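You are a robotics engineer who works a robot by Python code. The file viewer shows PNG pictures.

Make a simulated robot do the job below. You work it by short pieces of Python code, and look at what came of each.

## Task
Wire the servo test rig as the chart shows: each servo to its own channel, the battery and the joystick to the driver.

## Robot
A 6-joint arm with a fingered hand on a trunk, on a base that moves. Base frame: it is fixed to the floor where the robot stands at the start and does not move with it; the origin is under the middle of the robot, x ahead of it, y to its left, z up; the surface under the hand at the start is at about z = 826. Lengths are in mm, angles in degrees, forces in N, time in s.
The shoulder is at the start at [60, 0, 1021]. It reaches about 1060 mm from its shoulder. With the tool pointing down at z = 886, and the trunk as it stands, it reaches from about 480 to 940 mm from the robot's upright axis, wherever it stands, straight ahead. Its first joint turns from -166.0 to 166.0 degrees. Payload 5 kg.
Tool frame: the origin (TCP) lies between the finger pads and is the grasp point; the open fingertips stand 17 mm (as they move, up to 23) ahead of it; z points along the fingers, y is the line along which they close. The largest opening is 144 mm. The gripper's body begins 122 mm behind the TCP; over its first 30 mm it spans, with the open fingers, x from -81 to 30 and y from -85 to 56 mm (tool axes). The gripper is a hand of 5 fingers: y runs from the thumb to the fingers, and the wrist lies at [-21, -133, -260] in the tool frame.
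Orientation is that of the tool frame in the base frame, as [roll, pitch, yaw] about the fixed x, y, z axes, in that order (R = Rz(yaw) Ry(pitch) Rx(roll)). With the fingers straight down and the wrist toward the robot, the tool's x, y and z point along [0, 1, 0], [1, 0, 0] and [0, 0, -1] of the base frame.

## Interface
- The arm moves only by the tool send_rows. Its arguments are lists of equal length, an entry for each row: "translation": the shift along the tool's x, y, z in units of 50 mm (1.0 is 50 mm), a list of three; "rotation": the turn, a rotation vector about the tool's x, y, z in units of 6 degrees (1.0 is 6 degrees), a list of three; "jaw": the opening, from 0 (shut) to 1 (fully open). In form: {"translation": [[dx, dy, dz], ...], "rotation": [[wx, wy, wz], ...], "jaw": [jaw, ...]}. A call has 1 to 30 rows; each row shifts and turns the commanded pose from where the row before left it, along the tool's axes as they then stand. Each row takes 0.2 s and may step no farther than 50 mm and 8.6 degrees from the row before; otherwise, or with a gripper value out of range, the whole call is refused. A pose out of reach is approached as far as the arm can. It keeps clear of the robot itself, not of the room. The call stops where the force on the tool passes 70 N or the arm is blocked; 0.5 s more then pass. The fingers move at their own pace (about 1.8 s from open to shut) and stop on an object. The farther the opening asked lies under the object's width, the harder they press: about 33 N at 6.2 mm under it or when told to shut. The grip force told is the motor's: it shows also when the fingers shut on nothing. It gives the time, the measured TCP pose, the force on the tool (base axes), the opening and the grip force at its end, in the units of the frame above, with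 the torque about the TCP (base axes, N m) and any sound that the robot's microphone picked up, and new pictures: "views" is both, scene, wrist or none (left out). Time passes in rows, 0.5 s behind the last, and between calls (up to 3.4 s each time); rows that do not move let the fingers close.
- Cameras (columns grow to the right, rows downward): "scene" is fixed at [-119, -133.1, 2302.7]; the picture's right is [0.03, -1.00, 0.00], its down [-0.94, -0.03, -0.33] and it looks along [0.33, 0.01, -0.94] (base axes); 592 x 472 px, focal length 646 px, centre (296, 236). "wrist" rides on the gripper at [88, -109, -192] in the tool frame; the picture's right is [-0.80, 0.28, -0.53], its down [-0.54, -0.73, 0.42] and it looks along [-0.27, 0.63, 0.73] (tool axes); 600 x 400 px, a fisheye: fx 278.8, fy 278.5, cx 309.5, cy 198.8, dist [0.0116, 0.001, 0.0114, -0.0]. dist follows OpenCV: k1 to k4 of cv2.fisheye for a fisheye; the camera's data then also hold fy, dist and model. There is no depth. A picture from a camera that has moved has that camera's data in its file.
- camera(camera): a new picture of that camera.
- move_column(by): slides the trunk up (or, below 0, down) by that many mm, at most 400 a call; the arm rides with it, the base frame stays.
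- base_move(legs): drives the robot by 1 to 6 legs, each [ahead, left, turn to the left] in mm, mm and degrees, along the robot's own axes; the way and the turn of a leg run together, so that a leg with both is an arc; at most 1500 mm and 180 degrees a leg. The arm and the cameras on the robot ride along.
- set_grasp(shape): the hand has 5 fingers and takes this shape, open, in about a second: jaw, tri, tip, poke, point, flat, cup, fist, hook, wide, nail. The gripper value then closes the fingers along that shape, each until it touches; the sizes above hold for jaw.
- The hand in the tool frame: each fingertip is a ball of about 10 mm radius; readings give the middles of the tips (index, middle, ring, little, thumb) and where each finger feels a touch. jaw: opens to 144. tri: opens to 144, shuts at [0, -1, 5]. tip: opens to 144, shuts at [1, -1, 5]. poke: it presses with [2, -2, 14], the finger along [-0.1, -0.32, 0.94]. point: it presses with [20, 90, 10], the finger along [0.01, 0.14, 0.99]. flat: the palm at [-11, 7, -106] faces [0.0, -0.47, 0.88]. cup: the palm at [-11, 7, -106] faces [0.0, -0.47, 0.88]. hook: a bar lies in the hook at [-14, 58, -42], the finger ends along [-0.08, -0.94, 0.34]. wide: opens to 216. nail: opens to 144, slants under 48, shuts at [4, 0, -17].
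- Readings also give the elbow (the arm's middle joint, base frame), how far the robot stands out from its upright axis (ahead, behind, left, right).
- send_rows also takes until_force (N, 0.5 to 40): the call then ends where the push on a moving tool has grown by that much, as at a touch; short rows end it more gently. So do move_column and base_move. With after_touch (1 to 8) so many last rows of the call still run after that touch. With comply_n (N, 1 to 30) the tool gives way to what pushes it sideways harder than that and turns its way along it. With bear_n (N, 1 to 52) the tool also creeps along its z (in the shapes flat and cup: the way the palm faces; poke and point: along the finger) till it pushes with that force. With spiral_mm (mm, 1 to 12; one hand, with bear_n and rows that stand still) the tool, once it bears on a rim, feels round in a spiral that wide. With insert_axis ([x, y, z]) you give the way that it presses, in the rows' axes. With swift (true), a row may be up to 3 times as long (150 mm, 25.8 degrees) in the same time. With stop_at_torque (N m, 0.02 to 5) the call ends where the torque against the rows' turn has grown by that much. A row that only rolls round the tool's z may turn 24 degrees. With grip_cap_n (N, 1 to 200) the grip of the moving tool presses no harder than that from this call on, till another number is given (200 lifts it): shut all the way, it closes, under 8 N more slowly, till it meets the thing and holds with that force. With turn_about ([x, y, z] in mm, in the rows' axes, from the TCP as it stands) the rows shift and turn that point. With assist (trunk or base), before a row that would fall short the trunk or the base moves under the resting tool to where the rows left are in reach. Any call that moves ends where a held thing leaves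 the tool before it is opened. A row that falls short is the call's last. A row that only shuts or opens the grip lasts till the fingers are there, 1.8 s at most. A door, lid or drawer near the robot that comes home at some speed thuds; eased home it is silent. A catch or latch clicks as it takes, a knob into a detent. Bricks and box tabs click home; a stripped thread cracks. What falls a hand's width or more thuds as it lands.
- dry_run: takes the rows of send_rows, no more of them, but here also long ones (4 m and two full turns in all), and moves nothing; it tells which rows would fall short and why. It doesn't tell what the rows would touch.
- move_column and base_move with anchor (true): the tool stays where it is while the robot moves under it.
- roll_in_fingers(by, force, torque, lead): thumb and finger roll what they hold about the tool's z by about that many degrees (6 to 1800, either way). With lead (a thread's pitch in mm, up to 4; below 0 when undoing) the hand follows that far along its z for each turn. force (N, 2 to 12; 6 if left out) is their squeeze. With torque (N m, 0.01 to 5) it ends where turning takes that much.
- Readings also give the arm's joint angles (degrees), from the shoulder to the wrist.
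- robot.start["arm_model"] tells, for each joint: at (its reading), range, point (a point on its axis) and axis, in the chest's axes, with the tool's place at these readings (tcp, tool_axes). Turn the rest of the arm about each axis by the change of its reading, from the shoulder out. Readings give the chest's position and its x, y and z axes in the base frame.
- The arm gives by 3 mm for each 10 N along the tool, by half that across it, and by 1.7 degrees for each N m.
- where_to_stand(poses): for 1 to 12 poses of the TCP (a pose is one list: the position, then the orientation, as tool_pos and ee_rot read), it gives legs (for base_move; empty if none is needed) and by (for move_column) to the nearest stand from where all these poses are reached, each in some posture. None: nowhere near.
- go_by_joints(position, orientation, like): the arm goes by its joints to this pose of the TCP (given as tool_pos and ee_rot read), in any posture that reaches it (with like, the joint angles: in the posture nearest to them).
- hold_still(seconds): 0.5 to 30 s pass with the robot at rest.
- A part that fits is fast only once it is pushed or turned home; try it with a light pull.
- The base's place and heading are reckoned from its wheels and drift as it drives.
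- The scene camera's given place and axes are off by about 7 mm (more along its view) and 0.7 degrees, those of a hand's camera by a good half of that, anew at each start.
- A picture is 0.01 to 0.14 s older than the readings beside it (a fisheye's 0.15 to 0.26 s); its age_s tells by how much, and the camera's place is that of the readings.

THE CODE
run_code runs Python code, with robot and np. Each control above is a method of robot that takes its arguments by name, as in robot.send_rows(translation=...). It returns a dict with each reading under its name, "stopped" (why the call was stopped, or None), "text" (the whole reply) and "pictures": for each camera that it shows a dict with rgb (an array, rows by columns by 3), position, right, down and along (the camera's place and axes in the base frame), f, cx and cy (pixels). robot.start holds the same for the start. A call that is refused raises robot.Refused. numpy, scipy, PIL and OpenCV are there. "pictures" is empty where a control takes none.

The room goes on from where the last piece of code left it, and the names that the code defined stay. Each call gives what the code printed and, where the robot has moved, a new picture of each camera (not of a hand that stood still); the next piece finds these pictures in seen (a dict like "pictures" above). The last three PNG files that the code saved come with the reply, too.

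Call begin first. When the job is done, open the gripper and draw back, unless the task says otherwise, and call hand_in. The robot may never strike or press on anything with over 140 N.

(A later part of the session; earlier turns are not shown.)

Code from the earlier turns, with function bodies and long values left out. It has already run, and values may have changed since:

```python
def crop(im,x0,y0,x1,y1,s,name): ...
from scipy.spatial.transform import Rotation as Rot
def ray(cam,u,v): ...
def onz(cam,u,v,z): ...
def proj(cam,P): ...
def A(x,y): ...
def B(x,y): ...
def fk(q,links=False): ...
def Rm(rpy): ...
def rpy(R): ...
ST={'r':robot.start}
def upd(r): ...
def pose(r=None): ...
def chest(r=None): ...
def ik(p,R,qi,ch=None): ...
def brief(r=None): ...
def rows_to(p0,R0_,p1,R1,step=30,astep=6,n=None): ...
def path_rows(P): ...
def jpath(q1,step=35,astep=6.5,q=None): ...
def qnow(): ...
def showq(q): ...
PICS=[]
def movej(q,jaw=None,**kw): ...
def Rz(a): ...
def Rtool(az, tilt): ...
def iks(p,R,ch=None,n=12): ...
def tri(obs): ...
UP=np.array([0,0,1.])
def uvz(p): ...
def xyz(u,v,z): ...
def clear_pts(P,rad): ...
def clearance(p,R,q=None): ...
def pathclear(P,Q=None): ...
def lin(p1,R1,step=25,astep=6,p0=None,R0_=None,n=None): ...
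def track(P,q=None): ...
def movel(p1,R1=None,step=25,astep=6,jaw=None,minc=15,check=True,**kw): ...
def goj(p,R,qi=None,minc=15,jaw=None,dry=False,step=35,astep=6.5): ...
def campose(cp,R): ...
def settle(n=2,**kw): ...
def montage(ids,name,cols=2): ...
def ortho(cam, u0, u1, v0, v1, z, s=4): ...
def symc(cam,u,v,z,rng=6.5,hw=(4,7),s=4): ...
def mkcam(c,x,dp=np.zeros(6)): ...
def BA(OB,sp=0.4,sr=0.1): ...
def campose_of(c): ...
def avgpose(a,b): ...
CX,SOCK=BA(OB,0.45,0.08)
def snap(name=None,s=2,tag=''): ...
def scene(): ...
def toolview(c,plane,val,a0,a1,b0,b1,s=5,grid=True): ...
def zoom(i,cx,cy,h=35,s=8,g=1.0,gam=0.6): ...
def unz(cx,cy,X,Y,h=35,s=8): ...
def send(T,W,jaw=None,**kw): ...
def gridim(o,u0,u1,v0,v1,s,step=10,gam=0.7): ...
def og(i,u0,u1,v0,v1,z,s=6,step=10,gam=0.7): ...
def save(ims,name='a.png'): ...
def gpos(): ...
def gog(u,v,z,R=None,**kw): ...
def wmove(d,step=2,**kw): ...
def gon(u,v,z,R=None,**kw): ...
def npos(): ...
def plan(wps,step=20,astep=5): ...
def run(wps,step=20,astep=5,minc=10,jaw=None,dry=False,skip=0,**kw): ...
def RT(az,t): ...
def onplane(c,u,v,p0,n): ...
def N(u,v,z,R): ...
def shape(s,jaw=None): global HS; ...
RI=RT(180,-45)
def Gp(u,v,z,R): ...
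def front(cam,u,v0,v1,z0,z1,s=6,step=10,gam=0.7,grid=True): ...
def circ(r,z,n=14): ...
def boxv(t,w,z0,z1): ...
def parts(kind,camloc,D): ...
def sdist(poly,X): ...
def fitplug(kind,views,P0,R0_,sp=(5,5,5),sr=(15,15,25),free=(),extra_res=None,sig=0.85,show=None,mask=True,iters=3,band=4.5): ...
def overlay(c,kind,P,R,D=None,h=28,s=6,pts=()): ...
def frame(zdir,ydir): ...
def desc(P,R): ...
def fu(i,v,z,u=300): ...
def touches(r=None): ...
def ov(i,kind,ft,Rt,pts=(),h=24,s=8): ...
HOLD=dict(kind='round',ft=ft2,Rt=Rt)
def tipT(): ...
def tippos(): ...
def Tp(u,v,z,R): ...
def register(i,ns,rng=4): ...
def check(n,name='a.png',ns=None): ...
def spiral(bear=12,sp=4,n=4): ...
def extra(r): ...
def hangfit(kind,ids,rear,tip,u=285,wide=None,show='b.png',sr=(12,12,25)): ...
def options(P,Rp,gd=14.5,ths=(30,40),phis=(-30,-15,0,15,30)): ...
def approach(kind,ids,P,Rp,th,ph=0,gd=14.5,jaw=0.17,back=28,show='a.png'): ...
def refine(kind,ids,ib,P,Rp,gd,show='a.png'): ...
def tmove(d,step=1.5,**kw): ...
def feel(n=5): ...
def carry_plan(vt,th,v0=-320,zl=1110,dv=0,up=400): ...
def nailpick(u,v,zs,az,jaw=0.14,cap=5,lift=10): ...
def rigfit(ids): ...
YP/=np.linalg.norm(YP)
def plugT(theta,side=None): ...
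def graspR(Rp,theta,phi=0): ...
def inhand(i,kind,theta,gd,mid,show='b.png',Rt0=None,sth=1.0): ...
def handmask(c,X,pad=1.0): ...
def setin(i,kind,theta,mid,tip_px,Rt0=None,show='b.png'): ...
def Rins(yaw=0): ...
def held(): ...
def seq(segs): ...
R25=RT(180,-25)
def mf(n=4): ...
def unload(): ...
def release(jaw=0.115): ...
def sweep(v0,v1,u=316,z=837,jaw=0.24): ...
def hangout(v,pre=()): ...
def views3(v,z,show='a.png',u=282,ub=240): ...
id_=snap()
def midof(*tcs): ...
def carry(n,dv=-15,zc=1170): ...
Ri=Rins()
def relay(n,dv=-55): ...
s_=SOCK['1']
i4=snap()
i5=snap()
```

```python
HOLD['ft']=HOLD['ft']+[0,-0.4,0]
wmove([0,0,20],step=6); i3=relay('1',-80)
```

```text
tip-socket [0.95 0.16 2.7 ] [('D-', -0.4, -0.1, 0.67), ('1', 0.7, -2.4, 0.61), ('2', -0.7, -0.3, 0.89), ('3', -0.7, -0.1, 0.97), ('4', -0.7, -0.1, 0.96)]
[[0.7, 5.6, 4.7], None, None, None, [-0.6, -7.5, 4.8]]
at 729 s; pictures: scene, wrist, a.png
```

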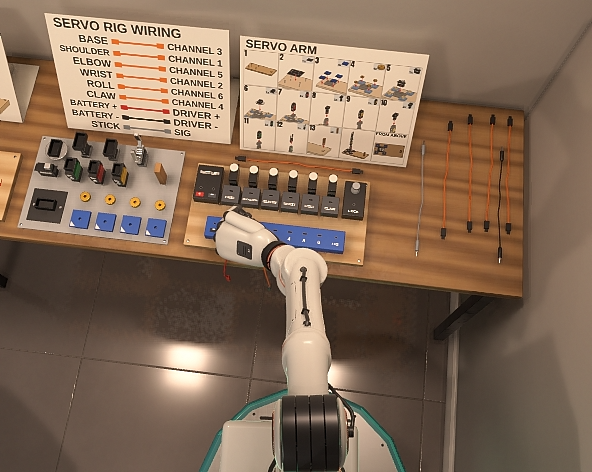

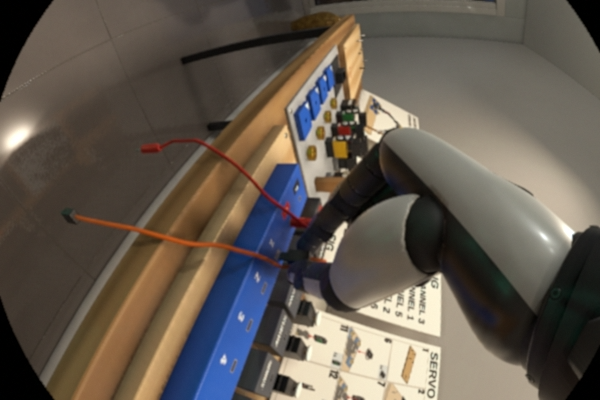

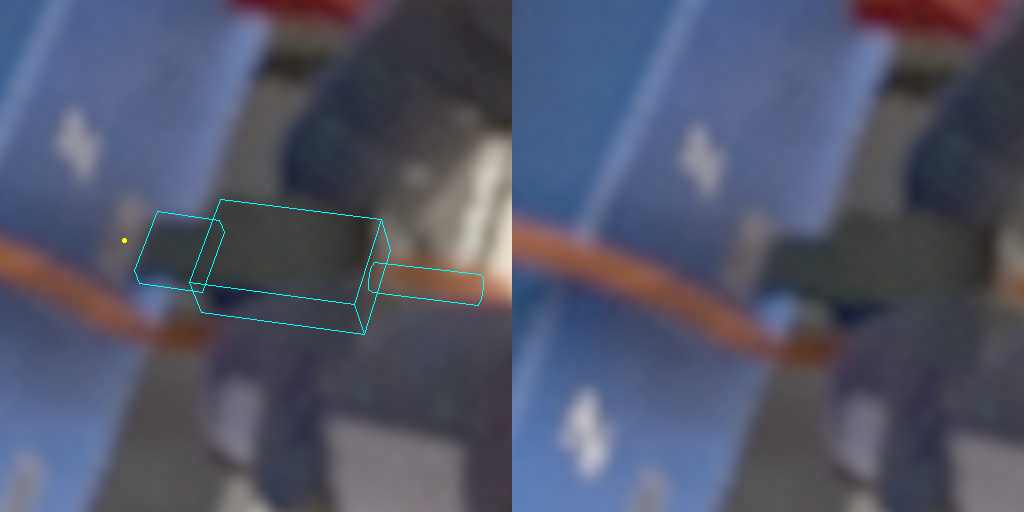

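```python
wmove([-1.3,-0.1,-1.5],step=1); settle(2); i4=check('1')
r=wmove([0,0,-7],step=0.5,until_force=2); print(tippos()-SOCK['1'],mf()); i5=check('1','b.png'); print(touches())
```

```text
tip-socket [-1.02 -0.88  2.39] [('D-', -1.4, -0.5, 0.73), ('2', -0.4, -0.4, 0.66), ('3', -0.7, -0.1, 0.86), ('4', -0.7, -0.4, 0.9)]
  >> stopped in row 9: force
[-1.   -0.14 -0.21] [-0.2   0.11  0.93]
tip-socket [-0.11 -0.22 -0.96] [('D-', -1.4, -3.1, 0.87), ('1', -1.5, -1.8, 0.83), ('2', -0.9, 0.2, 0.87), ('3', -0.9, 0.1, 0.85), ('4', -0.8, 0.1, 0.9)]
[[1.2, 5.3, 5.3], None, None, None, [0.1, -7.7, 4.6]]
at 733 s; pictures: scene, wrist, a.png, b.png
```

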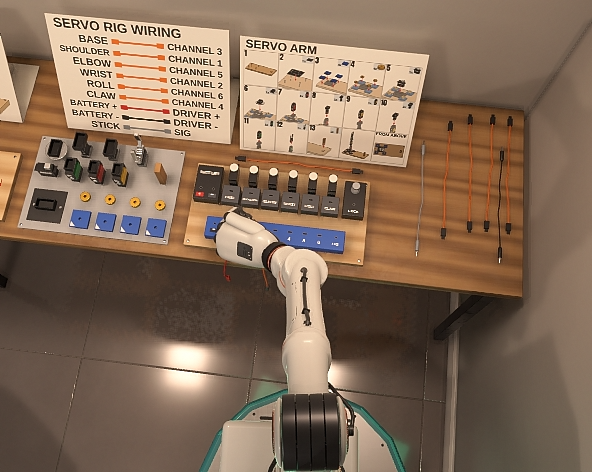

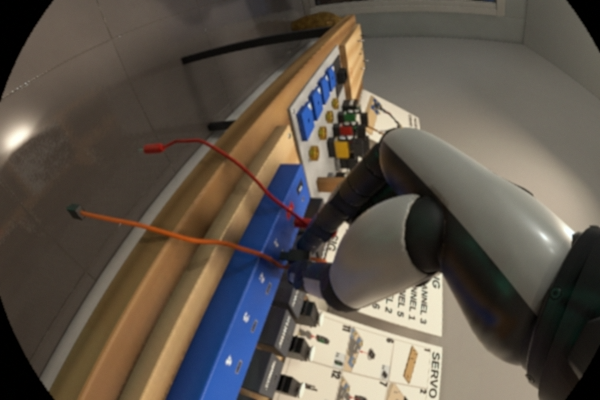

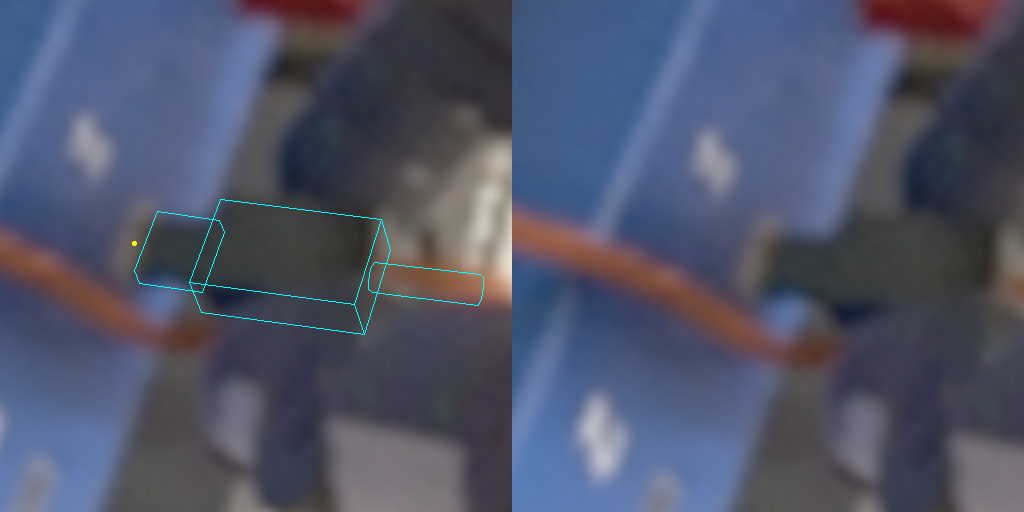

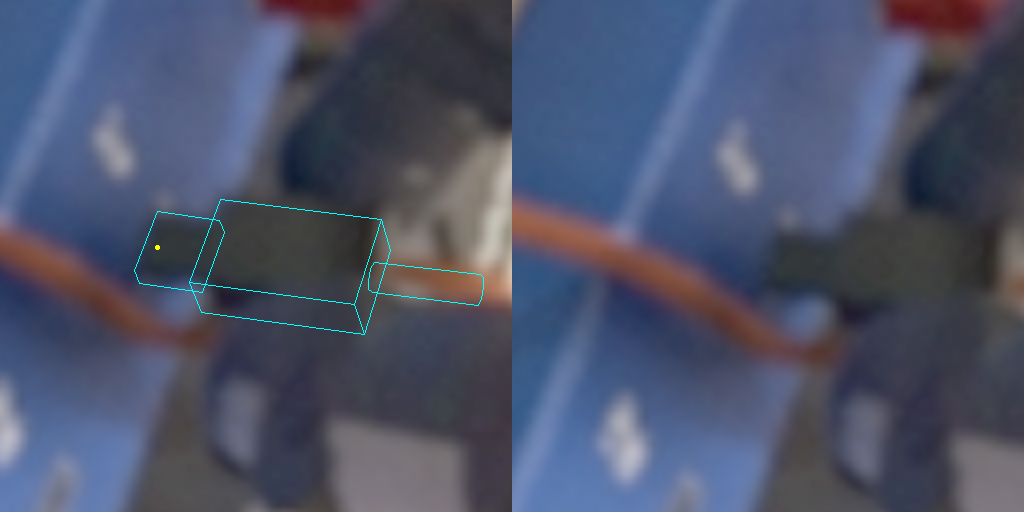

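```python
def tipm():
    c=robot.camera(camera='wrist')['pictures']['wrist']; p,R=avgpose(pose(),campose_of(c)); return uvz(p+R@tipT())
def quiet(fn,*a,**k):
    import io,contextlib
    b=io.StringIO()
    with contextlib.redirect_stdout(b): r=fn(*a,**k)
    s=b.getvalue()
    if 'heard' in s or 'left the tool' in s or 'reach' in s: print(s.strip())
    return r
def pokes(n,offs,z0=-0.6,F=2.0):
    s_=SOCK[n]
    for du,dv in offs:
        t=tipm()-s_; quiet(wmove,[0,0,max(z0+3.0-t[2],1.0)],step=1.5); settle(1)
        for k in range(2):
            t=tipm()-s_; e=np.array([du-t[0],dv-t[1],0])
            if np.linalg.norm(e)<0.35: break
            quiet(wmove,e*(1 if k==0 else 0.7),step=1); settle(1)
        t=tipm()-s_; r=quiet(wmove,[0,0,-(t[2]-z0+5.0)],step=0.6,until_force=F); t=tipm()-s_
        print((du,dv),'->',t,'stop' if r['stopped'] else 'free')
        if not held(): return False
        if t[2]<z0-1.9: return True
    return False
ok=pokes('1',[(0.7,0.3),(-1.6,-0.5),(1.6,0.6),(-0.4,0.3),(-2.4,-0.8),(2.4,1.0)]); print(ok); i5=check('1')
```

```text
(0.7, 0.3) -> [-0.03  0.36 -1.72] stop
(-1.6, -0.5) -> [-2.5  -0.15 -1.29] stop
(1.6, 0.6) -> [ 1.31  1.51 -1.86] stop
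(-0.4, 0.3) -> [-0.24  0.61 -1.05] stop
(-2.4, -0.8) -> [-2.54 -1.79 -0.85] stop
(2.4, 1.0) -> [ 3.21  1.19 -2.82] stop
True
tip-socket [ 3.21  1.19 -2.82] [('D-', -1.8, -1.7, 0.7), ('1', -0.2, -1.4, 0.64), ('2', -1.9, -0.3, 0.9), ('4', -2.0, -0.3, 0.92)]
at 769 s; pictures: scene, wrist, a.png
```

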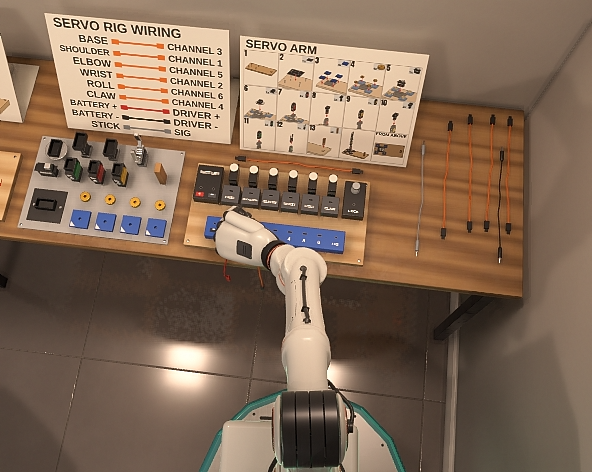

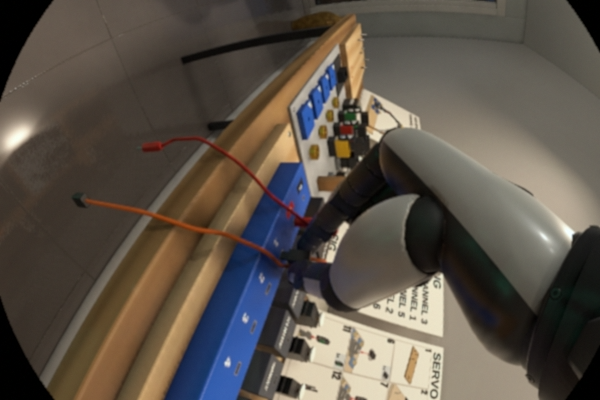

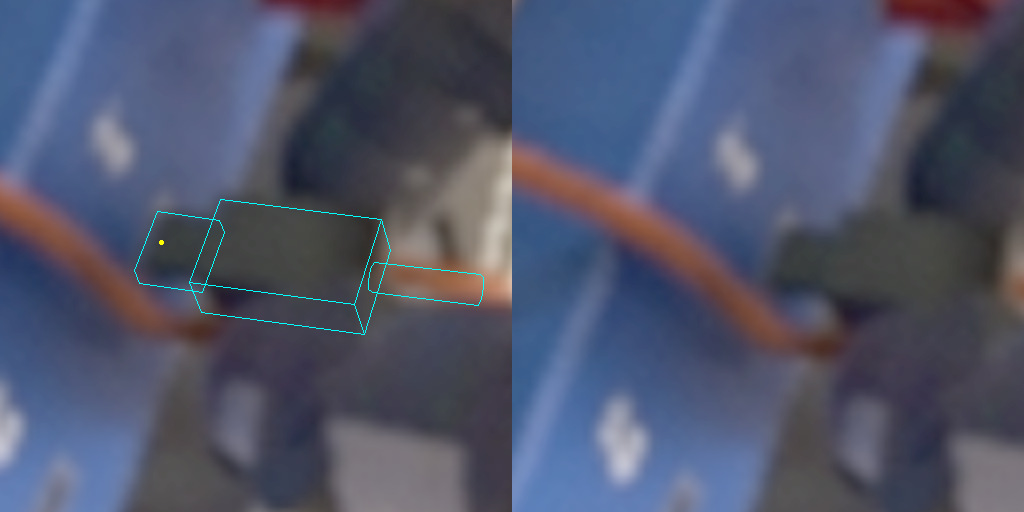

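```python
def push(n,d,F,step=0.6):
    r=quiet(wmove,[0,0,-d],step=step,until_force=F); f=mf(3); t=tipm()-SOCK[n]; print('push',d,F,'->',t,'F',f,'stop' if r['stopped'] else 'free',touches()[0],touches()[4]); return t,f
settle(2,grip_cap_n=13)
push('1',2.0,4); i6=snap(); push('1',2.0,4); i7=snap()
save([zoom(i,290,256,18,10) for i in (i5,i6,i7)])
```

```text
push 2.0 4 -> [ 1.47  0.8  -2.4 ] F [0.56 0.36 2.19] stop [1.1, 6.3, 4.9] [-0.1, -6.7, 5.3]
push 2.0 4 -> [ 1.86  0.93 -2.56] F [0.15 0.63 2.77] stop [1.7, 5.6, 5.2] [-0.5, -6.1, 5.0]
at 775 s; pictures: scene, wrist, a.png
```

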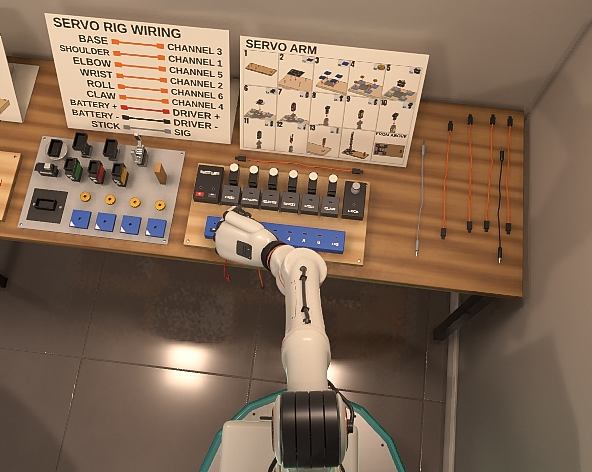

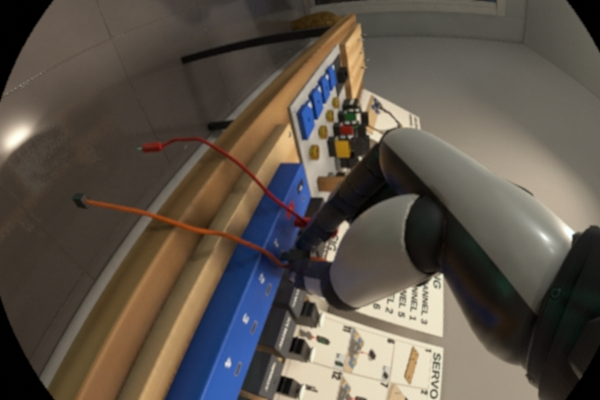

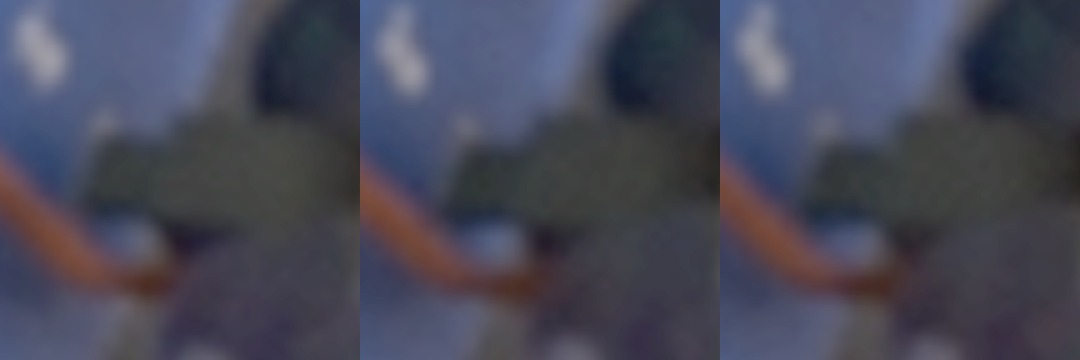

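```python
def rot_about_tip(axis,deg,n=3):
    p,R=pose(); t=p+R@tipT(); Rr=Rot.from_rotvec(np.asarray(axis)*np.radians(deg)).as_matrix()
    P=[]
    for k in range(n+1):
        Rk=Rot.from_rotvec(np.asarray(axis)*np.radians(deg)*k/n).as_matrix()@R; P.append((t-Rk@tipT(),Rk))
    T,W=path_rows(P); return send(T,W)
for d in (4,3,-7,-4,-3,7):
    quiet(rot_about_tip,UP,d); f=mf(3); print(d,tipm()-SOCK['1'],f,ST['r']['moment'])
i8=snap(); save([zoom(i,290,256,18,10) for i in (i7,i8)])
```

```text
4 [ 3.36  1.16 -2.7 ] [0.4  1.1  3.39] [0.04, -0.02, -0.06]
3 [ 3.4   1.17 -3.26] [0.5  0.63 4.23] [0.01, -0.01, -0.01]
-7 [ 2.    1.84 -3.17] [ 0.39 -0.3   3.16] [0.01, -0.02, -0.01]
-4 [ 2.42  2.06 -2.55] [-0.02  1.13  3.79] [0.02, -0.04, 0.04]
-3 [ 2.84  1.01 -2.55] [-0.35  0.4   0.35] [0.03, -0.02, 0.01]
7 [ 3.    1.41 -2.75] [0.23 0.9  2.22] [0.0, 0.01, 0.01]
at 786 s; pictures: scene, wrist, a.png
```

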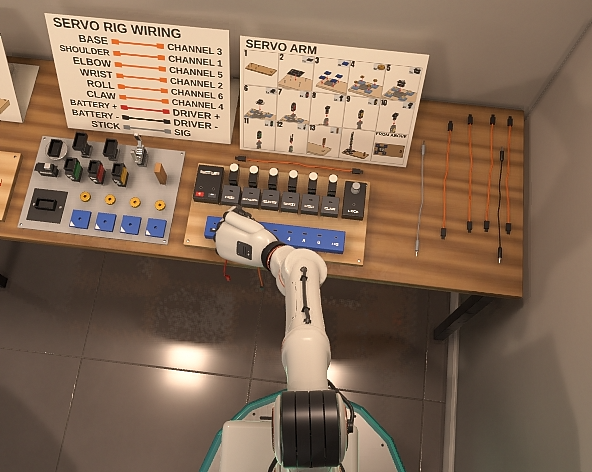

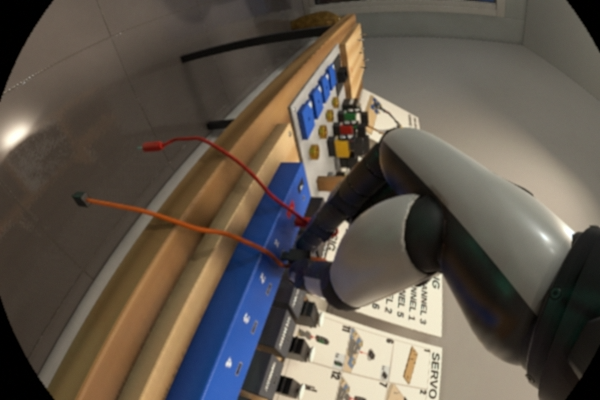

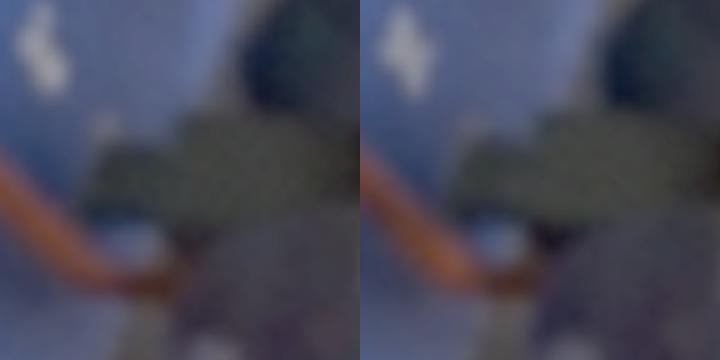

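```python
def pokes(n,offs,z0=-1.2,F=2.0,zin=-3.8):
    s_=SOCK[n]; ims=[]; ok=False
    for du,dv in offs:
        t=tipm()-s_; quiet(wmove,[0,0,max(z0+3.0-t[2],1.0)+max(0,ST['r']['contact_force'][2]/2)],step=1.5); settle(1)
        for k in range(2):
            t=tipm()-s_; e=np.array([du-t[0],dv-t[1],0])
            if np.linalg.norm(e)<0.35: break
            quiet(wmove,e*(1 if k==0 else 0.7),step=1); settle(1)
        t=tipm()-s_; r=quiet(wmove,[0,0,-(t[2]-z0+5.5)],step=0.6,until_force=F); t=tipm()-s_; i=snap(); ims.append(zoom(i,288,256,14,8))
        print((du,dv),'->',t,'stop' if r['stopped'] else 'free')
        if not held(): break
        if t[2]<zin: ok=True; break
    save(ims,'b.png'); return ok
ok=pokes('1',[(2.2,2.4),(1.0,1.8),(3.4,3.0),(0,1.3),(2.2,3.4),(0.8,2.8)]); print(ok)
```

```text
(2.2, 2.4) -> [ 2.29  3.38 -1.62] stop
(1.0, 1.8) -> [-0.11  1.55 -0.57] stop
(3.4, 3.0) -> [ 2.63  3.05 -1.79] stop
(0, 1.3) -> [ 1.9  2.  -0.9] stop
(2.2, 3.4) -> [ 1.84  4.82 -4.95] stop
True
at 818 s; pictures: scene, wrist, b.png
```

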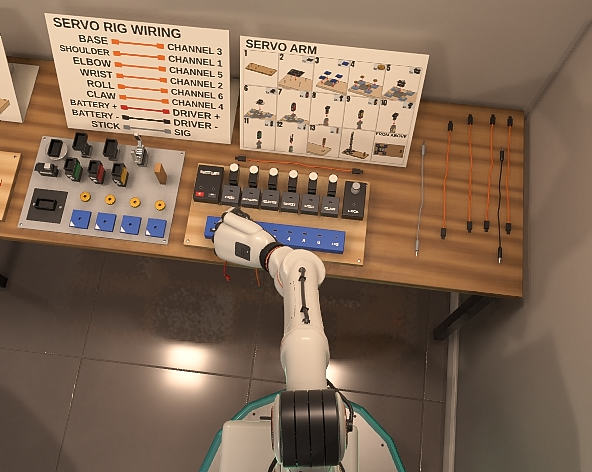

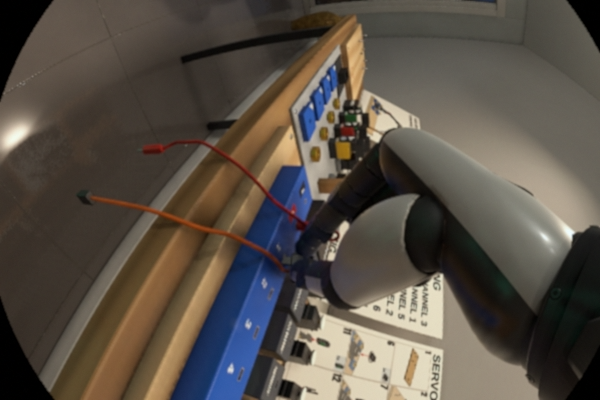

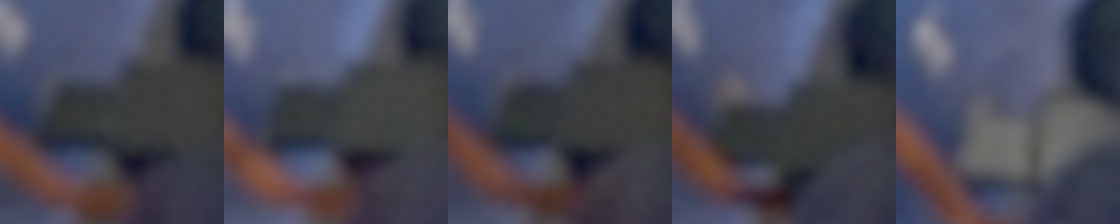

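```python
i1=snap(); wmove([0,0,14],step=3); settle(2); i2=snap(); print(touches(),ST['r']['fingertips'])
save([ov(i,'flat',HOLD['ft'],HOLD['Rt'],h=26,s=9) for i in (i1,i2)])
```

```text
[[1.2, 3.7, 4.8], None, None, None, [-0.2, -7.8, 3.6]] [[2.6, 10.2, 4.9], [-12.0, -2.8, -82.3], [-36.3, -5.8, -92.1], [-53.6, -8.7, -100.0], [-2.7, -12.9, 4.4]]
at 821 s; pictures: scene, wrist, a.png
```

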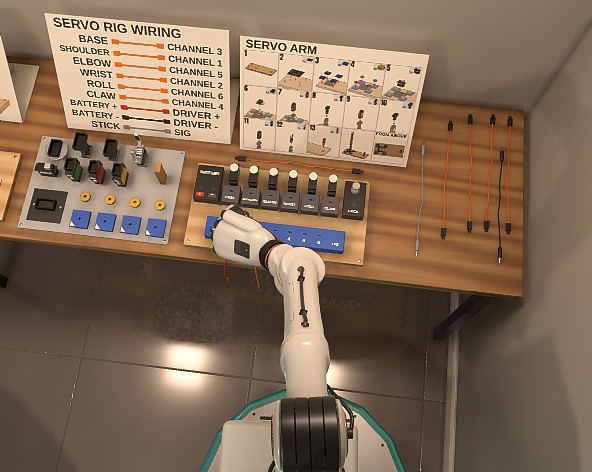

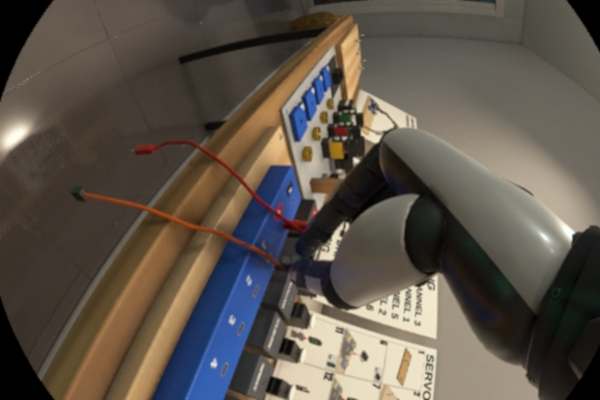

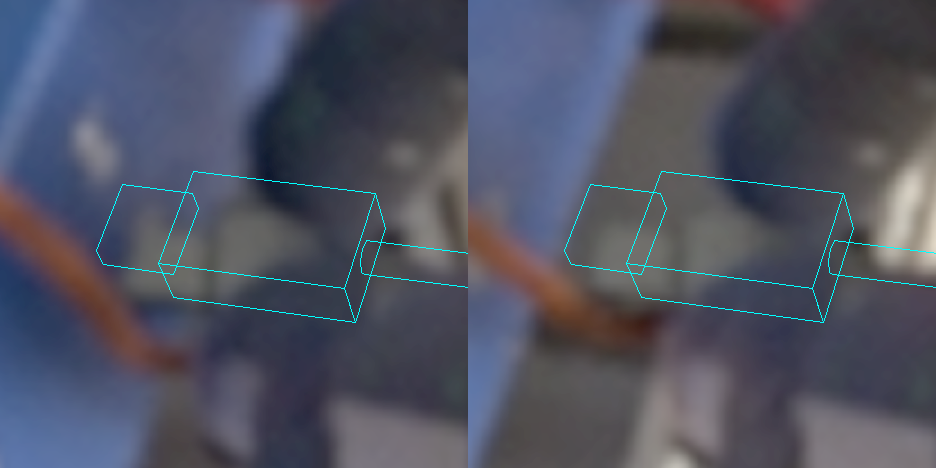

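```python
settle(1,grip_cap_n=7)
def holding():
    t=touches(); return bool(t and t[0] and t[4])
def rehang(v=-315,ut=505,zc=1170):
    g=gpos()
    for wps,st in [([Gp(g[0]+20,g[1]-15,g[2]+60,RT(180,-35)),Gp(max(g[0],400),g[1]-30,zc,R25)],20),([Gp(420,-250,zc,R25),Gp(ut,v,zc-40,RT(180,-30))],25),
               ([Gp(ut,v,1065,RT(180,-30)),Gp(ut-70,v,985,RT(180,-30)),Gp(350,v,900,RT(180,-32)),Gp(300,v,850,RT(180,-38)),Gp(280,v,815,RT(180,-42)),Gp(282,v,775,RI)],10)]:
        r=run(wps,step=st,astep=4,minc=3); print(touches())
        if r['stopped'] or not holding(): return False
    return True
ok=rehang(); print(ok); s1=scene(); crop(s1['rgb'],350,160,450,320,5,'b.png')
```

```text
[[-0.1, 2.7, 6.2], None, None, None, [-1.2, -7.6, 4.9]]
[[0.9, 3.1, 6.8], None, None, None, [-1.2, -7.8, 4.4]]
[[-0.1, 2.8, 5.5], None, None, None, [-2.2, -8.9, 4.8]]
True
at 844 s; pictures: scene, wrist, b.png
```

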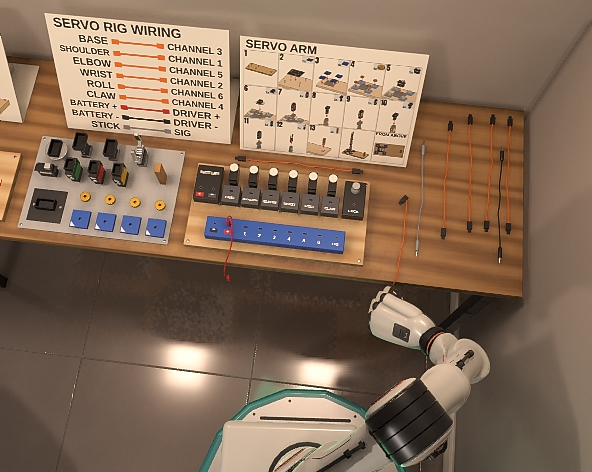

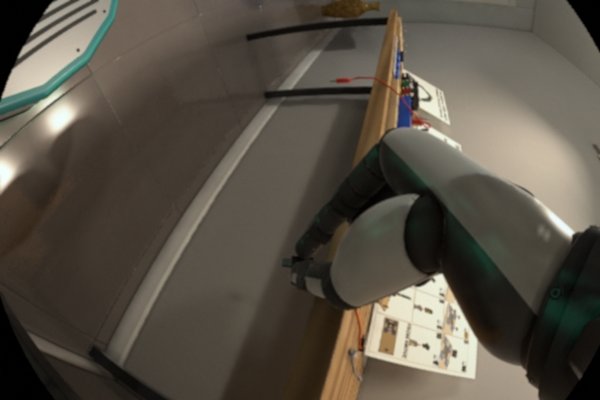

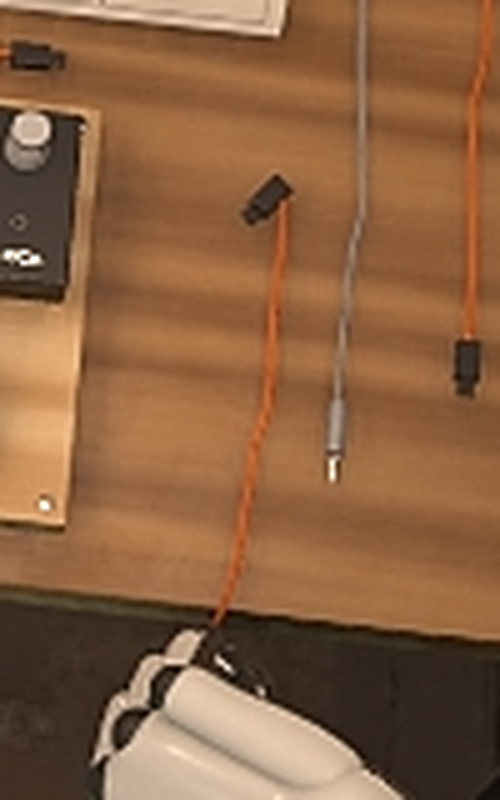

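```python
settle(4,jaw=0.18); wmove([-40,0,12],step=6); upd(robot.hold_still(seconds=3))
V3=views3(-318,765)
```

```text
at 856 s; pictures: scene, wrist, a.png
```

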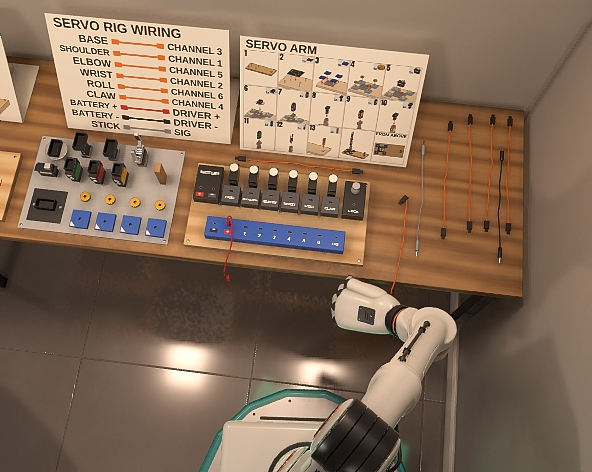

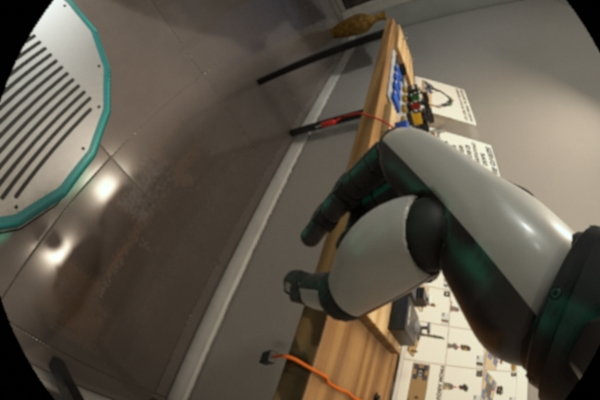

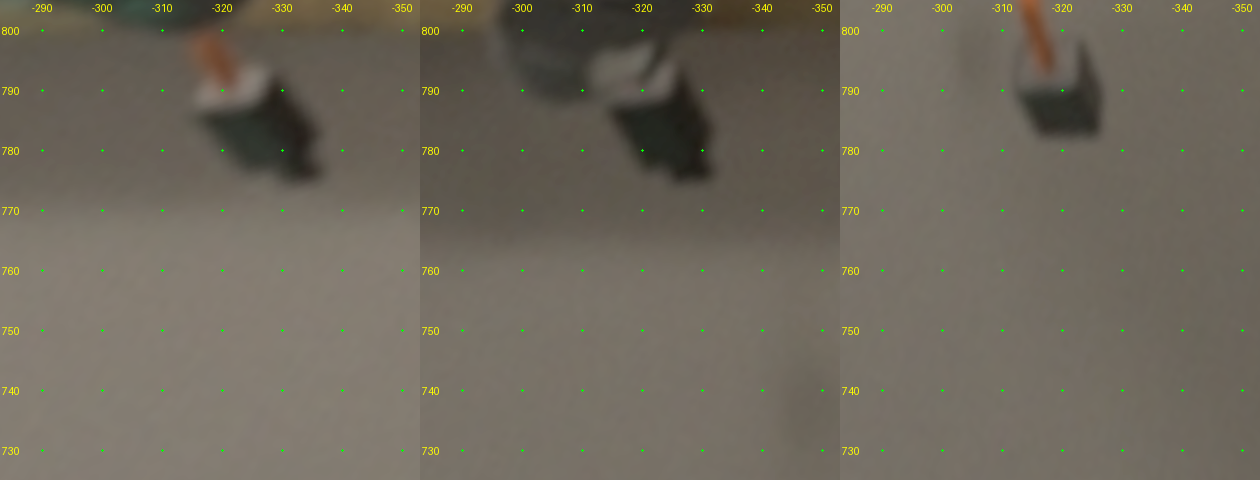

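```python
ids=[]
for w in [Gp(245,-345,815,RT(180,-75)),Gp(250,-270,790,RT(180,-65))]:
    run([w],minc=8); settle(3); ids.append(snap())
V5=V3+ids
save([front(i,282,-350,-290,745,810) for i in ids])
```

```text
at 862 s; pictures: scene, wrist, a.png
```

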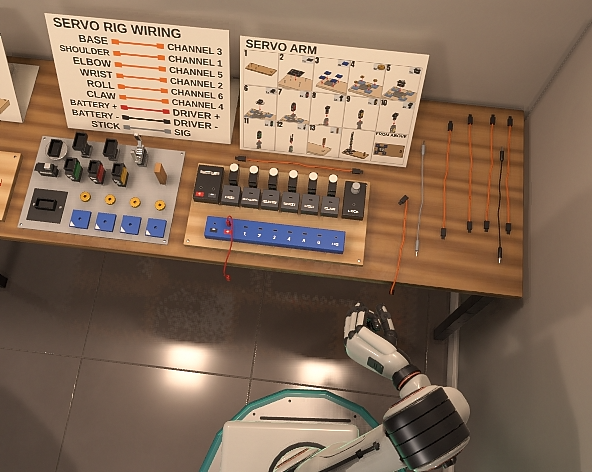

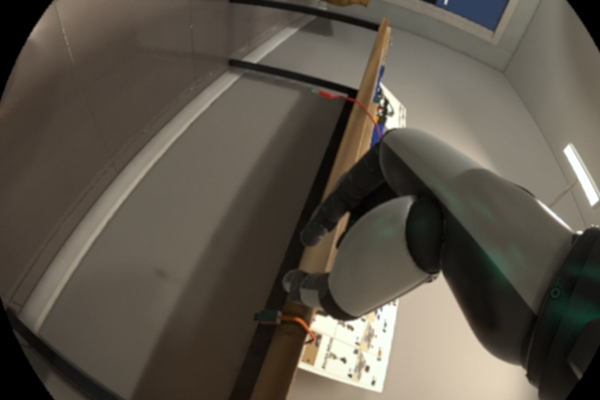

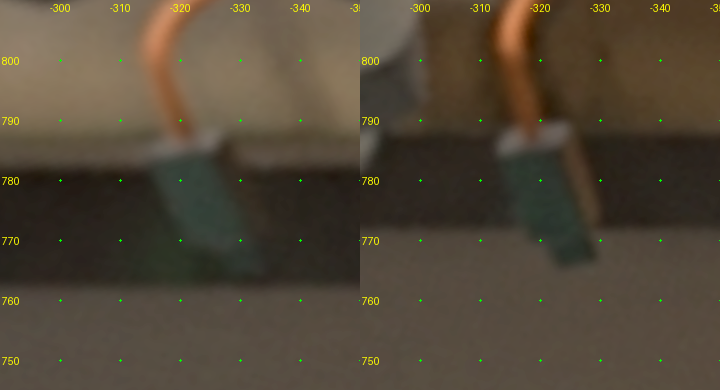

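```python
PH,RH=hangfit('flat',V5,[(-321.5,790.5),None,(-317.5,793),(-321,786.5),(-319,787)],[(-333,775.5),(-328.5,775.5),None,(-331,764.5),(-326,766)],u=282)
options(PH,RH,phis=(0,),ths=(25,35,45))
c=PICS[V5[3]]; 
print([uvz(onplane(c,*proj(c,xyz(282,-320,z)),xyz(0,0,790),UP)) for z in (787,782)])
```

```text
rear [ 290.15 -316.61  786.74] [0.2, 0.2, 0.1, 0.3] tip [ 305.25 -320.09  763.48] [0.5, 0.6, 0.5, 0.7] len 27.94756676746179
front [ 300.53 -319.11  770.68] axis [ 0.51 -0.14 -0.85] wide [ 0.08  0.99 -0.11] err 6.5
25 0 z [ 0.83 -0.06 -0.55] q [ 54.  25. 136. -75. -75. -26.] e 0 0 (9, 0) (141, 18)
35 0 z [ 0.91 -0.05 -0.4 ] q [ 57.  31. 136. -68. -84. -38.] e 0 0 (10, 0) (139, 18)
45 0 z [ 0.97 -0.04 -0.24] q [ 60.  38. 135. -63. -94. -48.] e 0 0 (10, 1) (135, 18)
[array([ 398.35, -258.7 ,  790.  ]), array([1558.22,  352.39,  790.  ])]
at 862 s; pictures: b.png
```

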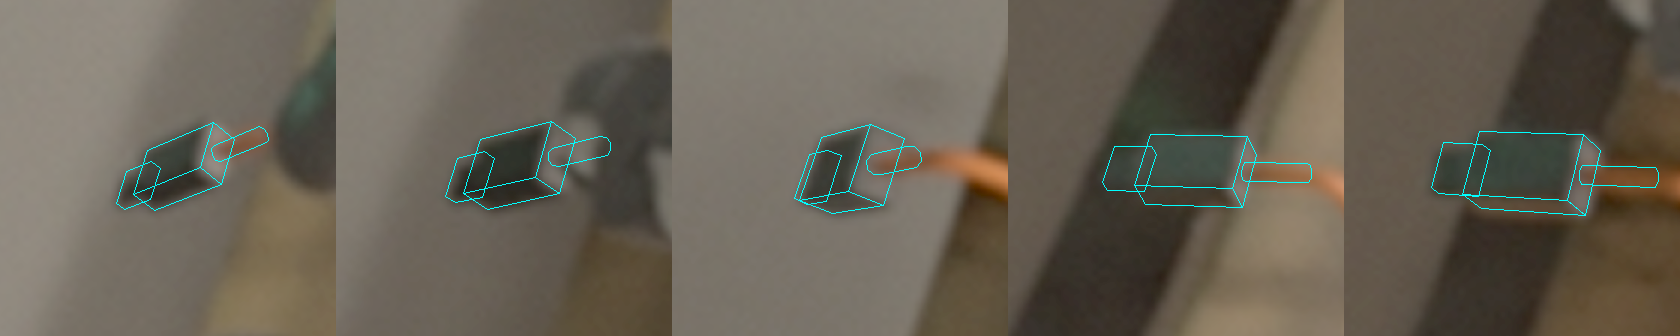

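```python
PH,RH,ft,Rt,off=approach('flat',V5,PH,RH,38,0,jaw=0.18); print(mf(2),touches())
```

```text
front [ 300.82 -319.11  770.47] axis [ 0.51 -0.14 -0.85] wide [ 0.08  0.99 -0.11] err 6.5
grip point off [ 0.5  -0.28 -0.05] axis [ 0.62 -0.1   0.78] wide [0.08 0.99 0.06] err 6.0
[ 0.09  0.05 -0.4 ] None
at 867 s; pictures: scene, wrist, a.png
```

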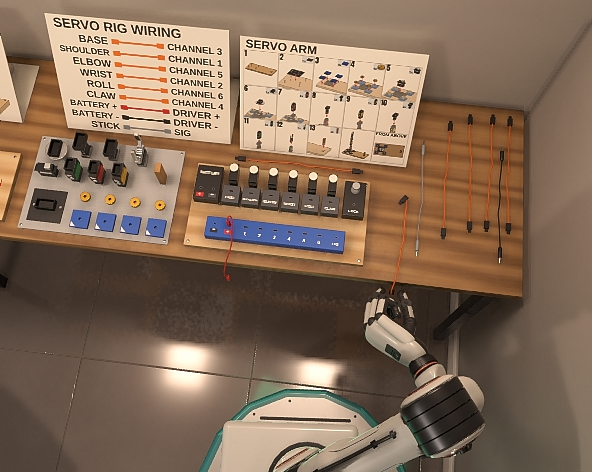

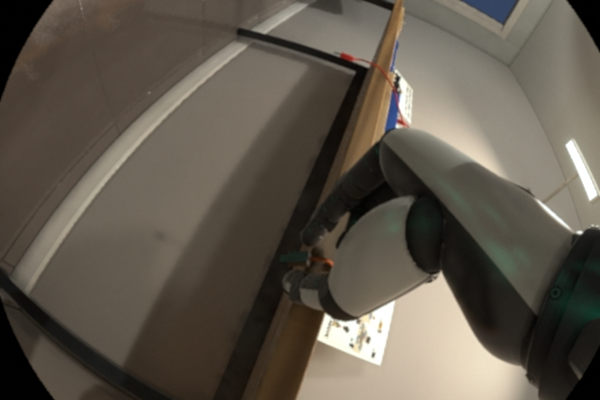

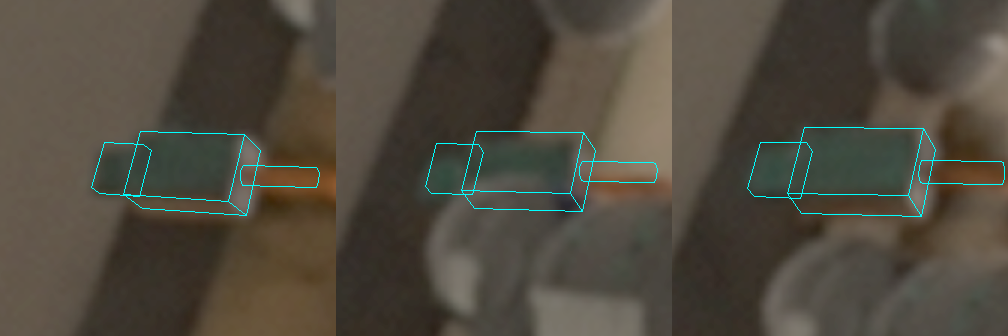

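```python
def lincam(c):
    d=dict(c); a=(c['rgb']/255.)**2.2; d['rgb']=255*a/np.percentile(a[235:280,265:320],90)*0.6; return d
def inhand2(i,kind,theta,mid,gd=14.5,sth=2.0,show='b.png'):
    c=PICS[i]; p,R=c['pose']; Rt0=plugT(theta); mid=np.asarray(mid,float)
    def er(P,Rp):
        Rt=R.T@Rp; a=Rt[:,2]; f=R.T@(P-p); g=f+a*((mid-f)@a); d=g-mid
        return np.array([d[1]/0.4,(d@np.cross([0,1,0],a))/0.6,(np.degrees(np.arctan2(a[0],a[2]))-theta)/sth,np.degrees(a@YP)/(1.2 if kind=='flat' else 2.5),np.degrees(Rt[:,0]@YP)/2])*6
    P,Rp,D,e=fitplug(kind,[lincam(c)],p+R@(mid+Rt0[:,2]*gd),R@Rt0,sp=(2,2,2),sr=(6,6,6),extra_res=er,iters=2,band=3.5)
    Rt=R.T@Rp; ft=R.T@(P-p); a=Rt[:,2]; HOLD.update(kind=kind,ft=ft,Rt=Rt,mid=mid)
    print('in hand: theta %.1f side %.1f'%(np.degrees(np.arctan2(a[0],a[2])),np.degrees(np.arcsin(a[1]))),'gd %.1f'%((ft-mid)@a),'wide',Rt[:,1],'tip',tipT(),'err %.1f'%e)
    if show: save([ov(i,kind,ft,Rt,h=20,s=9)],show)
tc0=(np.array([[1.2,4.7,5.7],[0.1,-7.1,4.8]]),); inhand2(id_,'flat',47,midof(tc0),show=None)
th0=np.degrees(np.arctan2(Rt[0,2],Rt[2,2])); ib=len(PICS)-1
r=settle(3,jaw=0.0,grip_cap_n=7); tc=feel(2); ic=snap(); v0=gpos()[1]
r=run([Gp(272,v0,785,pose()[1]),Gp(268,v0,830,RT(180,-50)),Gp(275,v0,880,RT(180,-38))],step=10,minc=0); tc2=feel(2); id_=snap()
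inhand2(id_,'flat',th0,midof(tc,tc2))
save([zoom(i,295,258,22,8) for i in (ib,ic,id_)])
```

```text
in hand: theta 45.9 side -7.6 gd 15.1 wide [0.07 0.99 0.12] tip [18.07 -2.97 19.83] err 13.3
touch [ 1.1   7.15  5.6   1.15 -4.7   4.  ] tips [  0.7  15.    4.7  -0.2 -14.6   3.9] rel [ 0.4  -7.85  0.9   1.35  9.9   0.1 ] w 11.7 g 6.8
touch [ 1.    6.85  5.3   0.9  -4.95  4.15] tips [  0.7  15.    4.7  -0.2 -14.6   3.9] rel [ 0.3  -8.15  0.6   1.1   9.65  0.25] w 11.7 g 6.9
in hand: theta 40.8 side -6.0 gd 14.8 wide [0.03 0.99 0.11] tip [15.9  -0.77 21.4 ] err 15.8
at 874 s; pictures: scene, wrist, b.png, a.png
```

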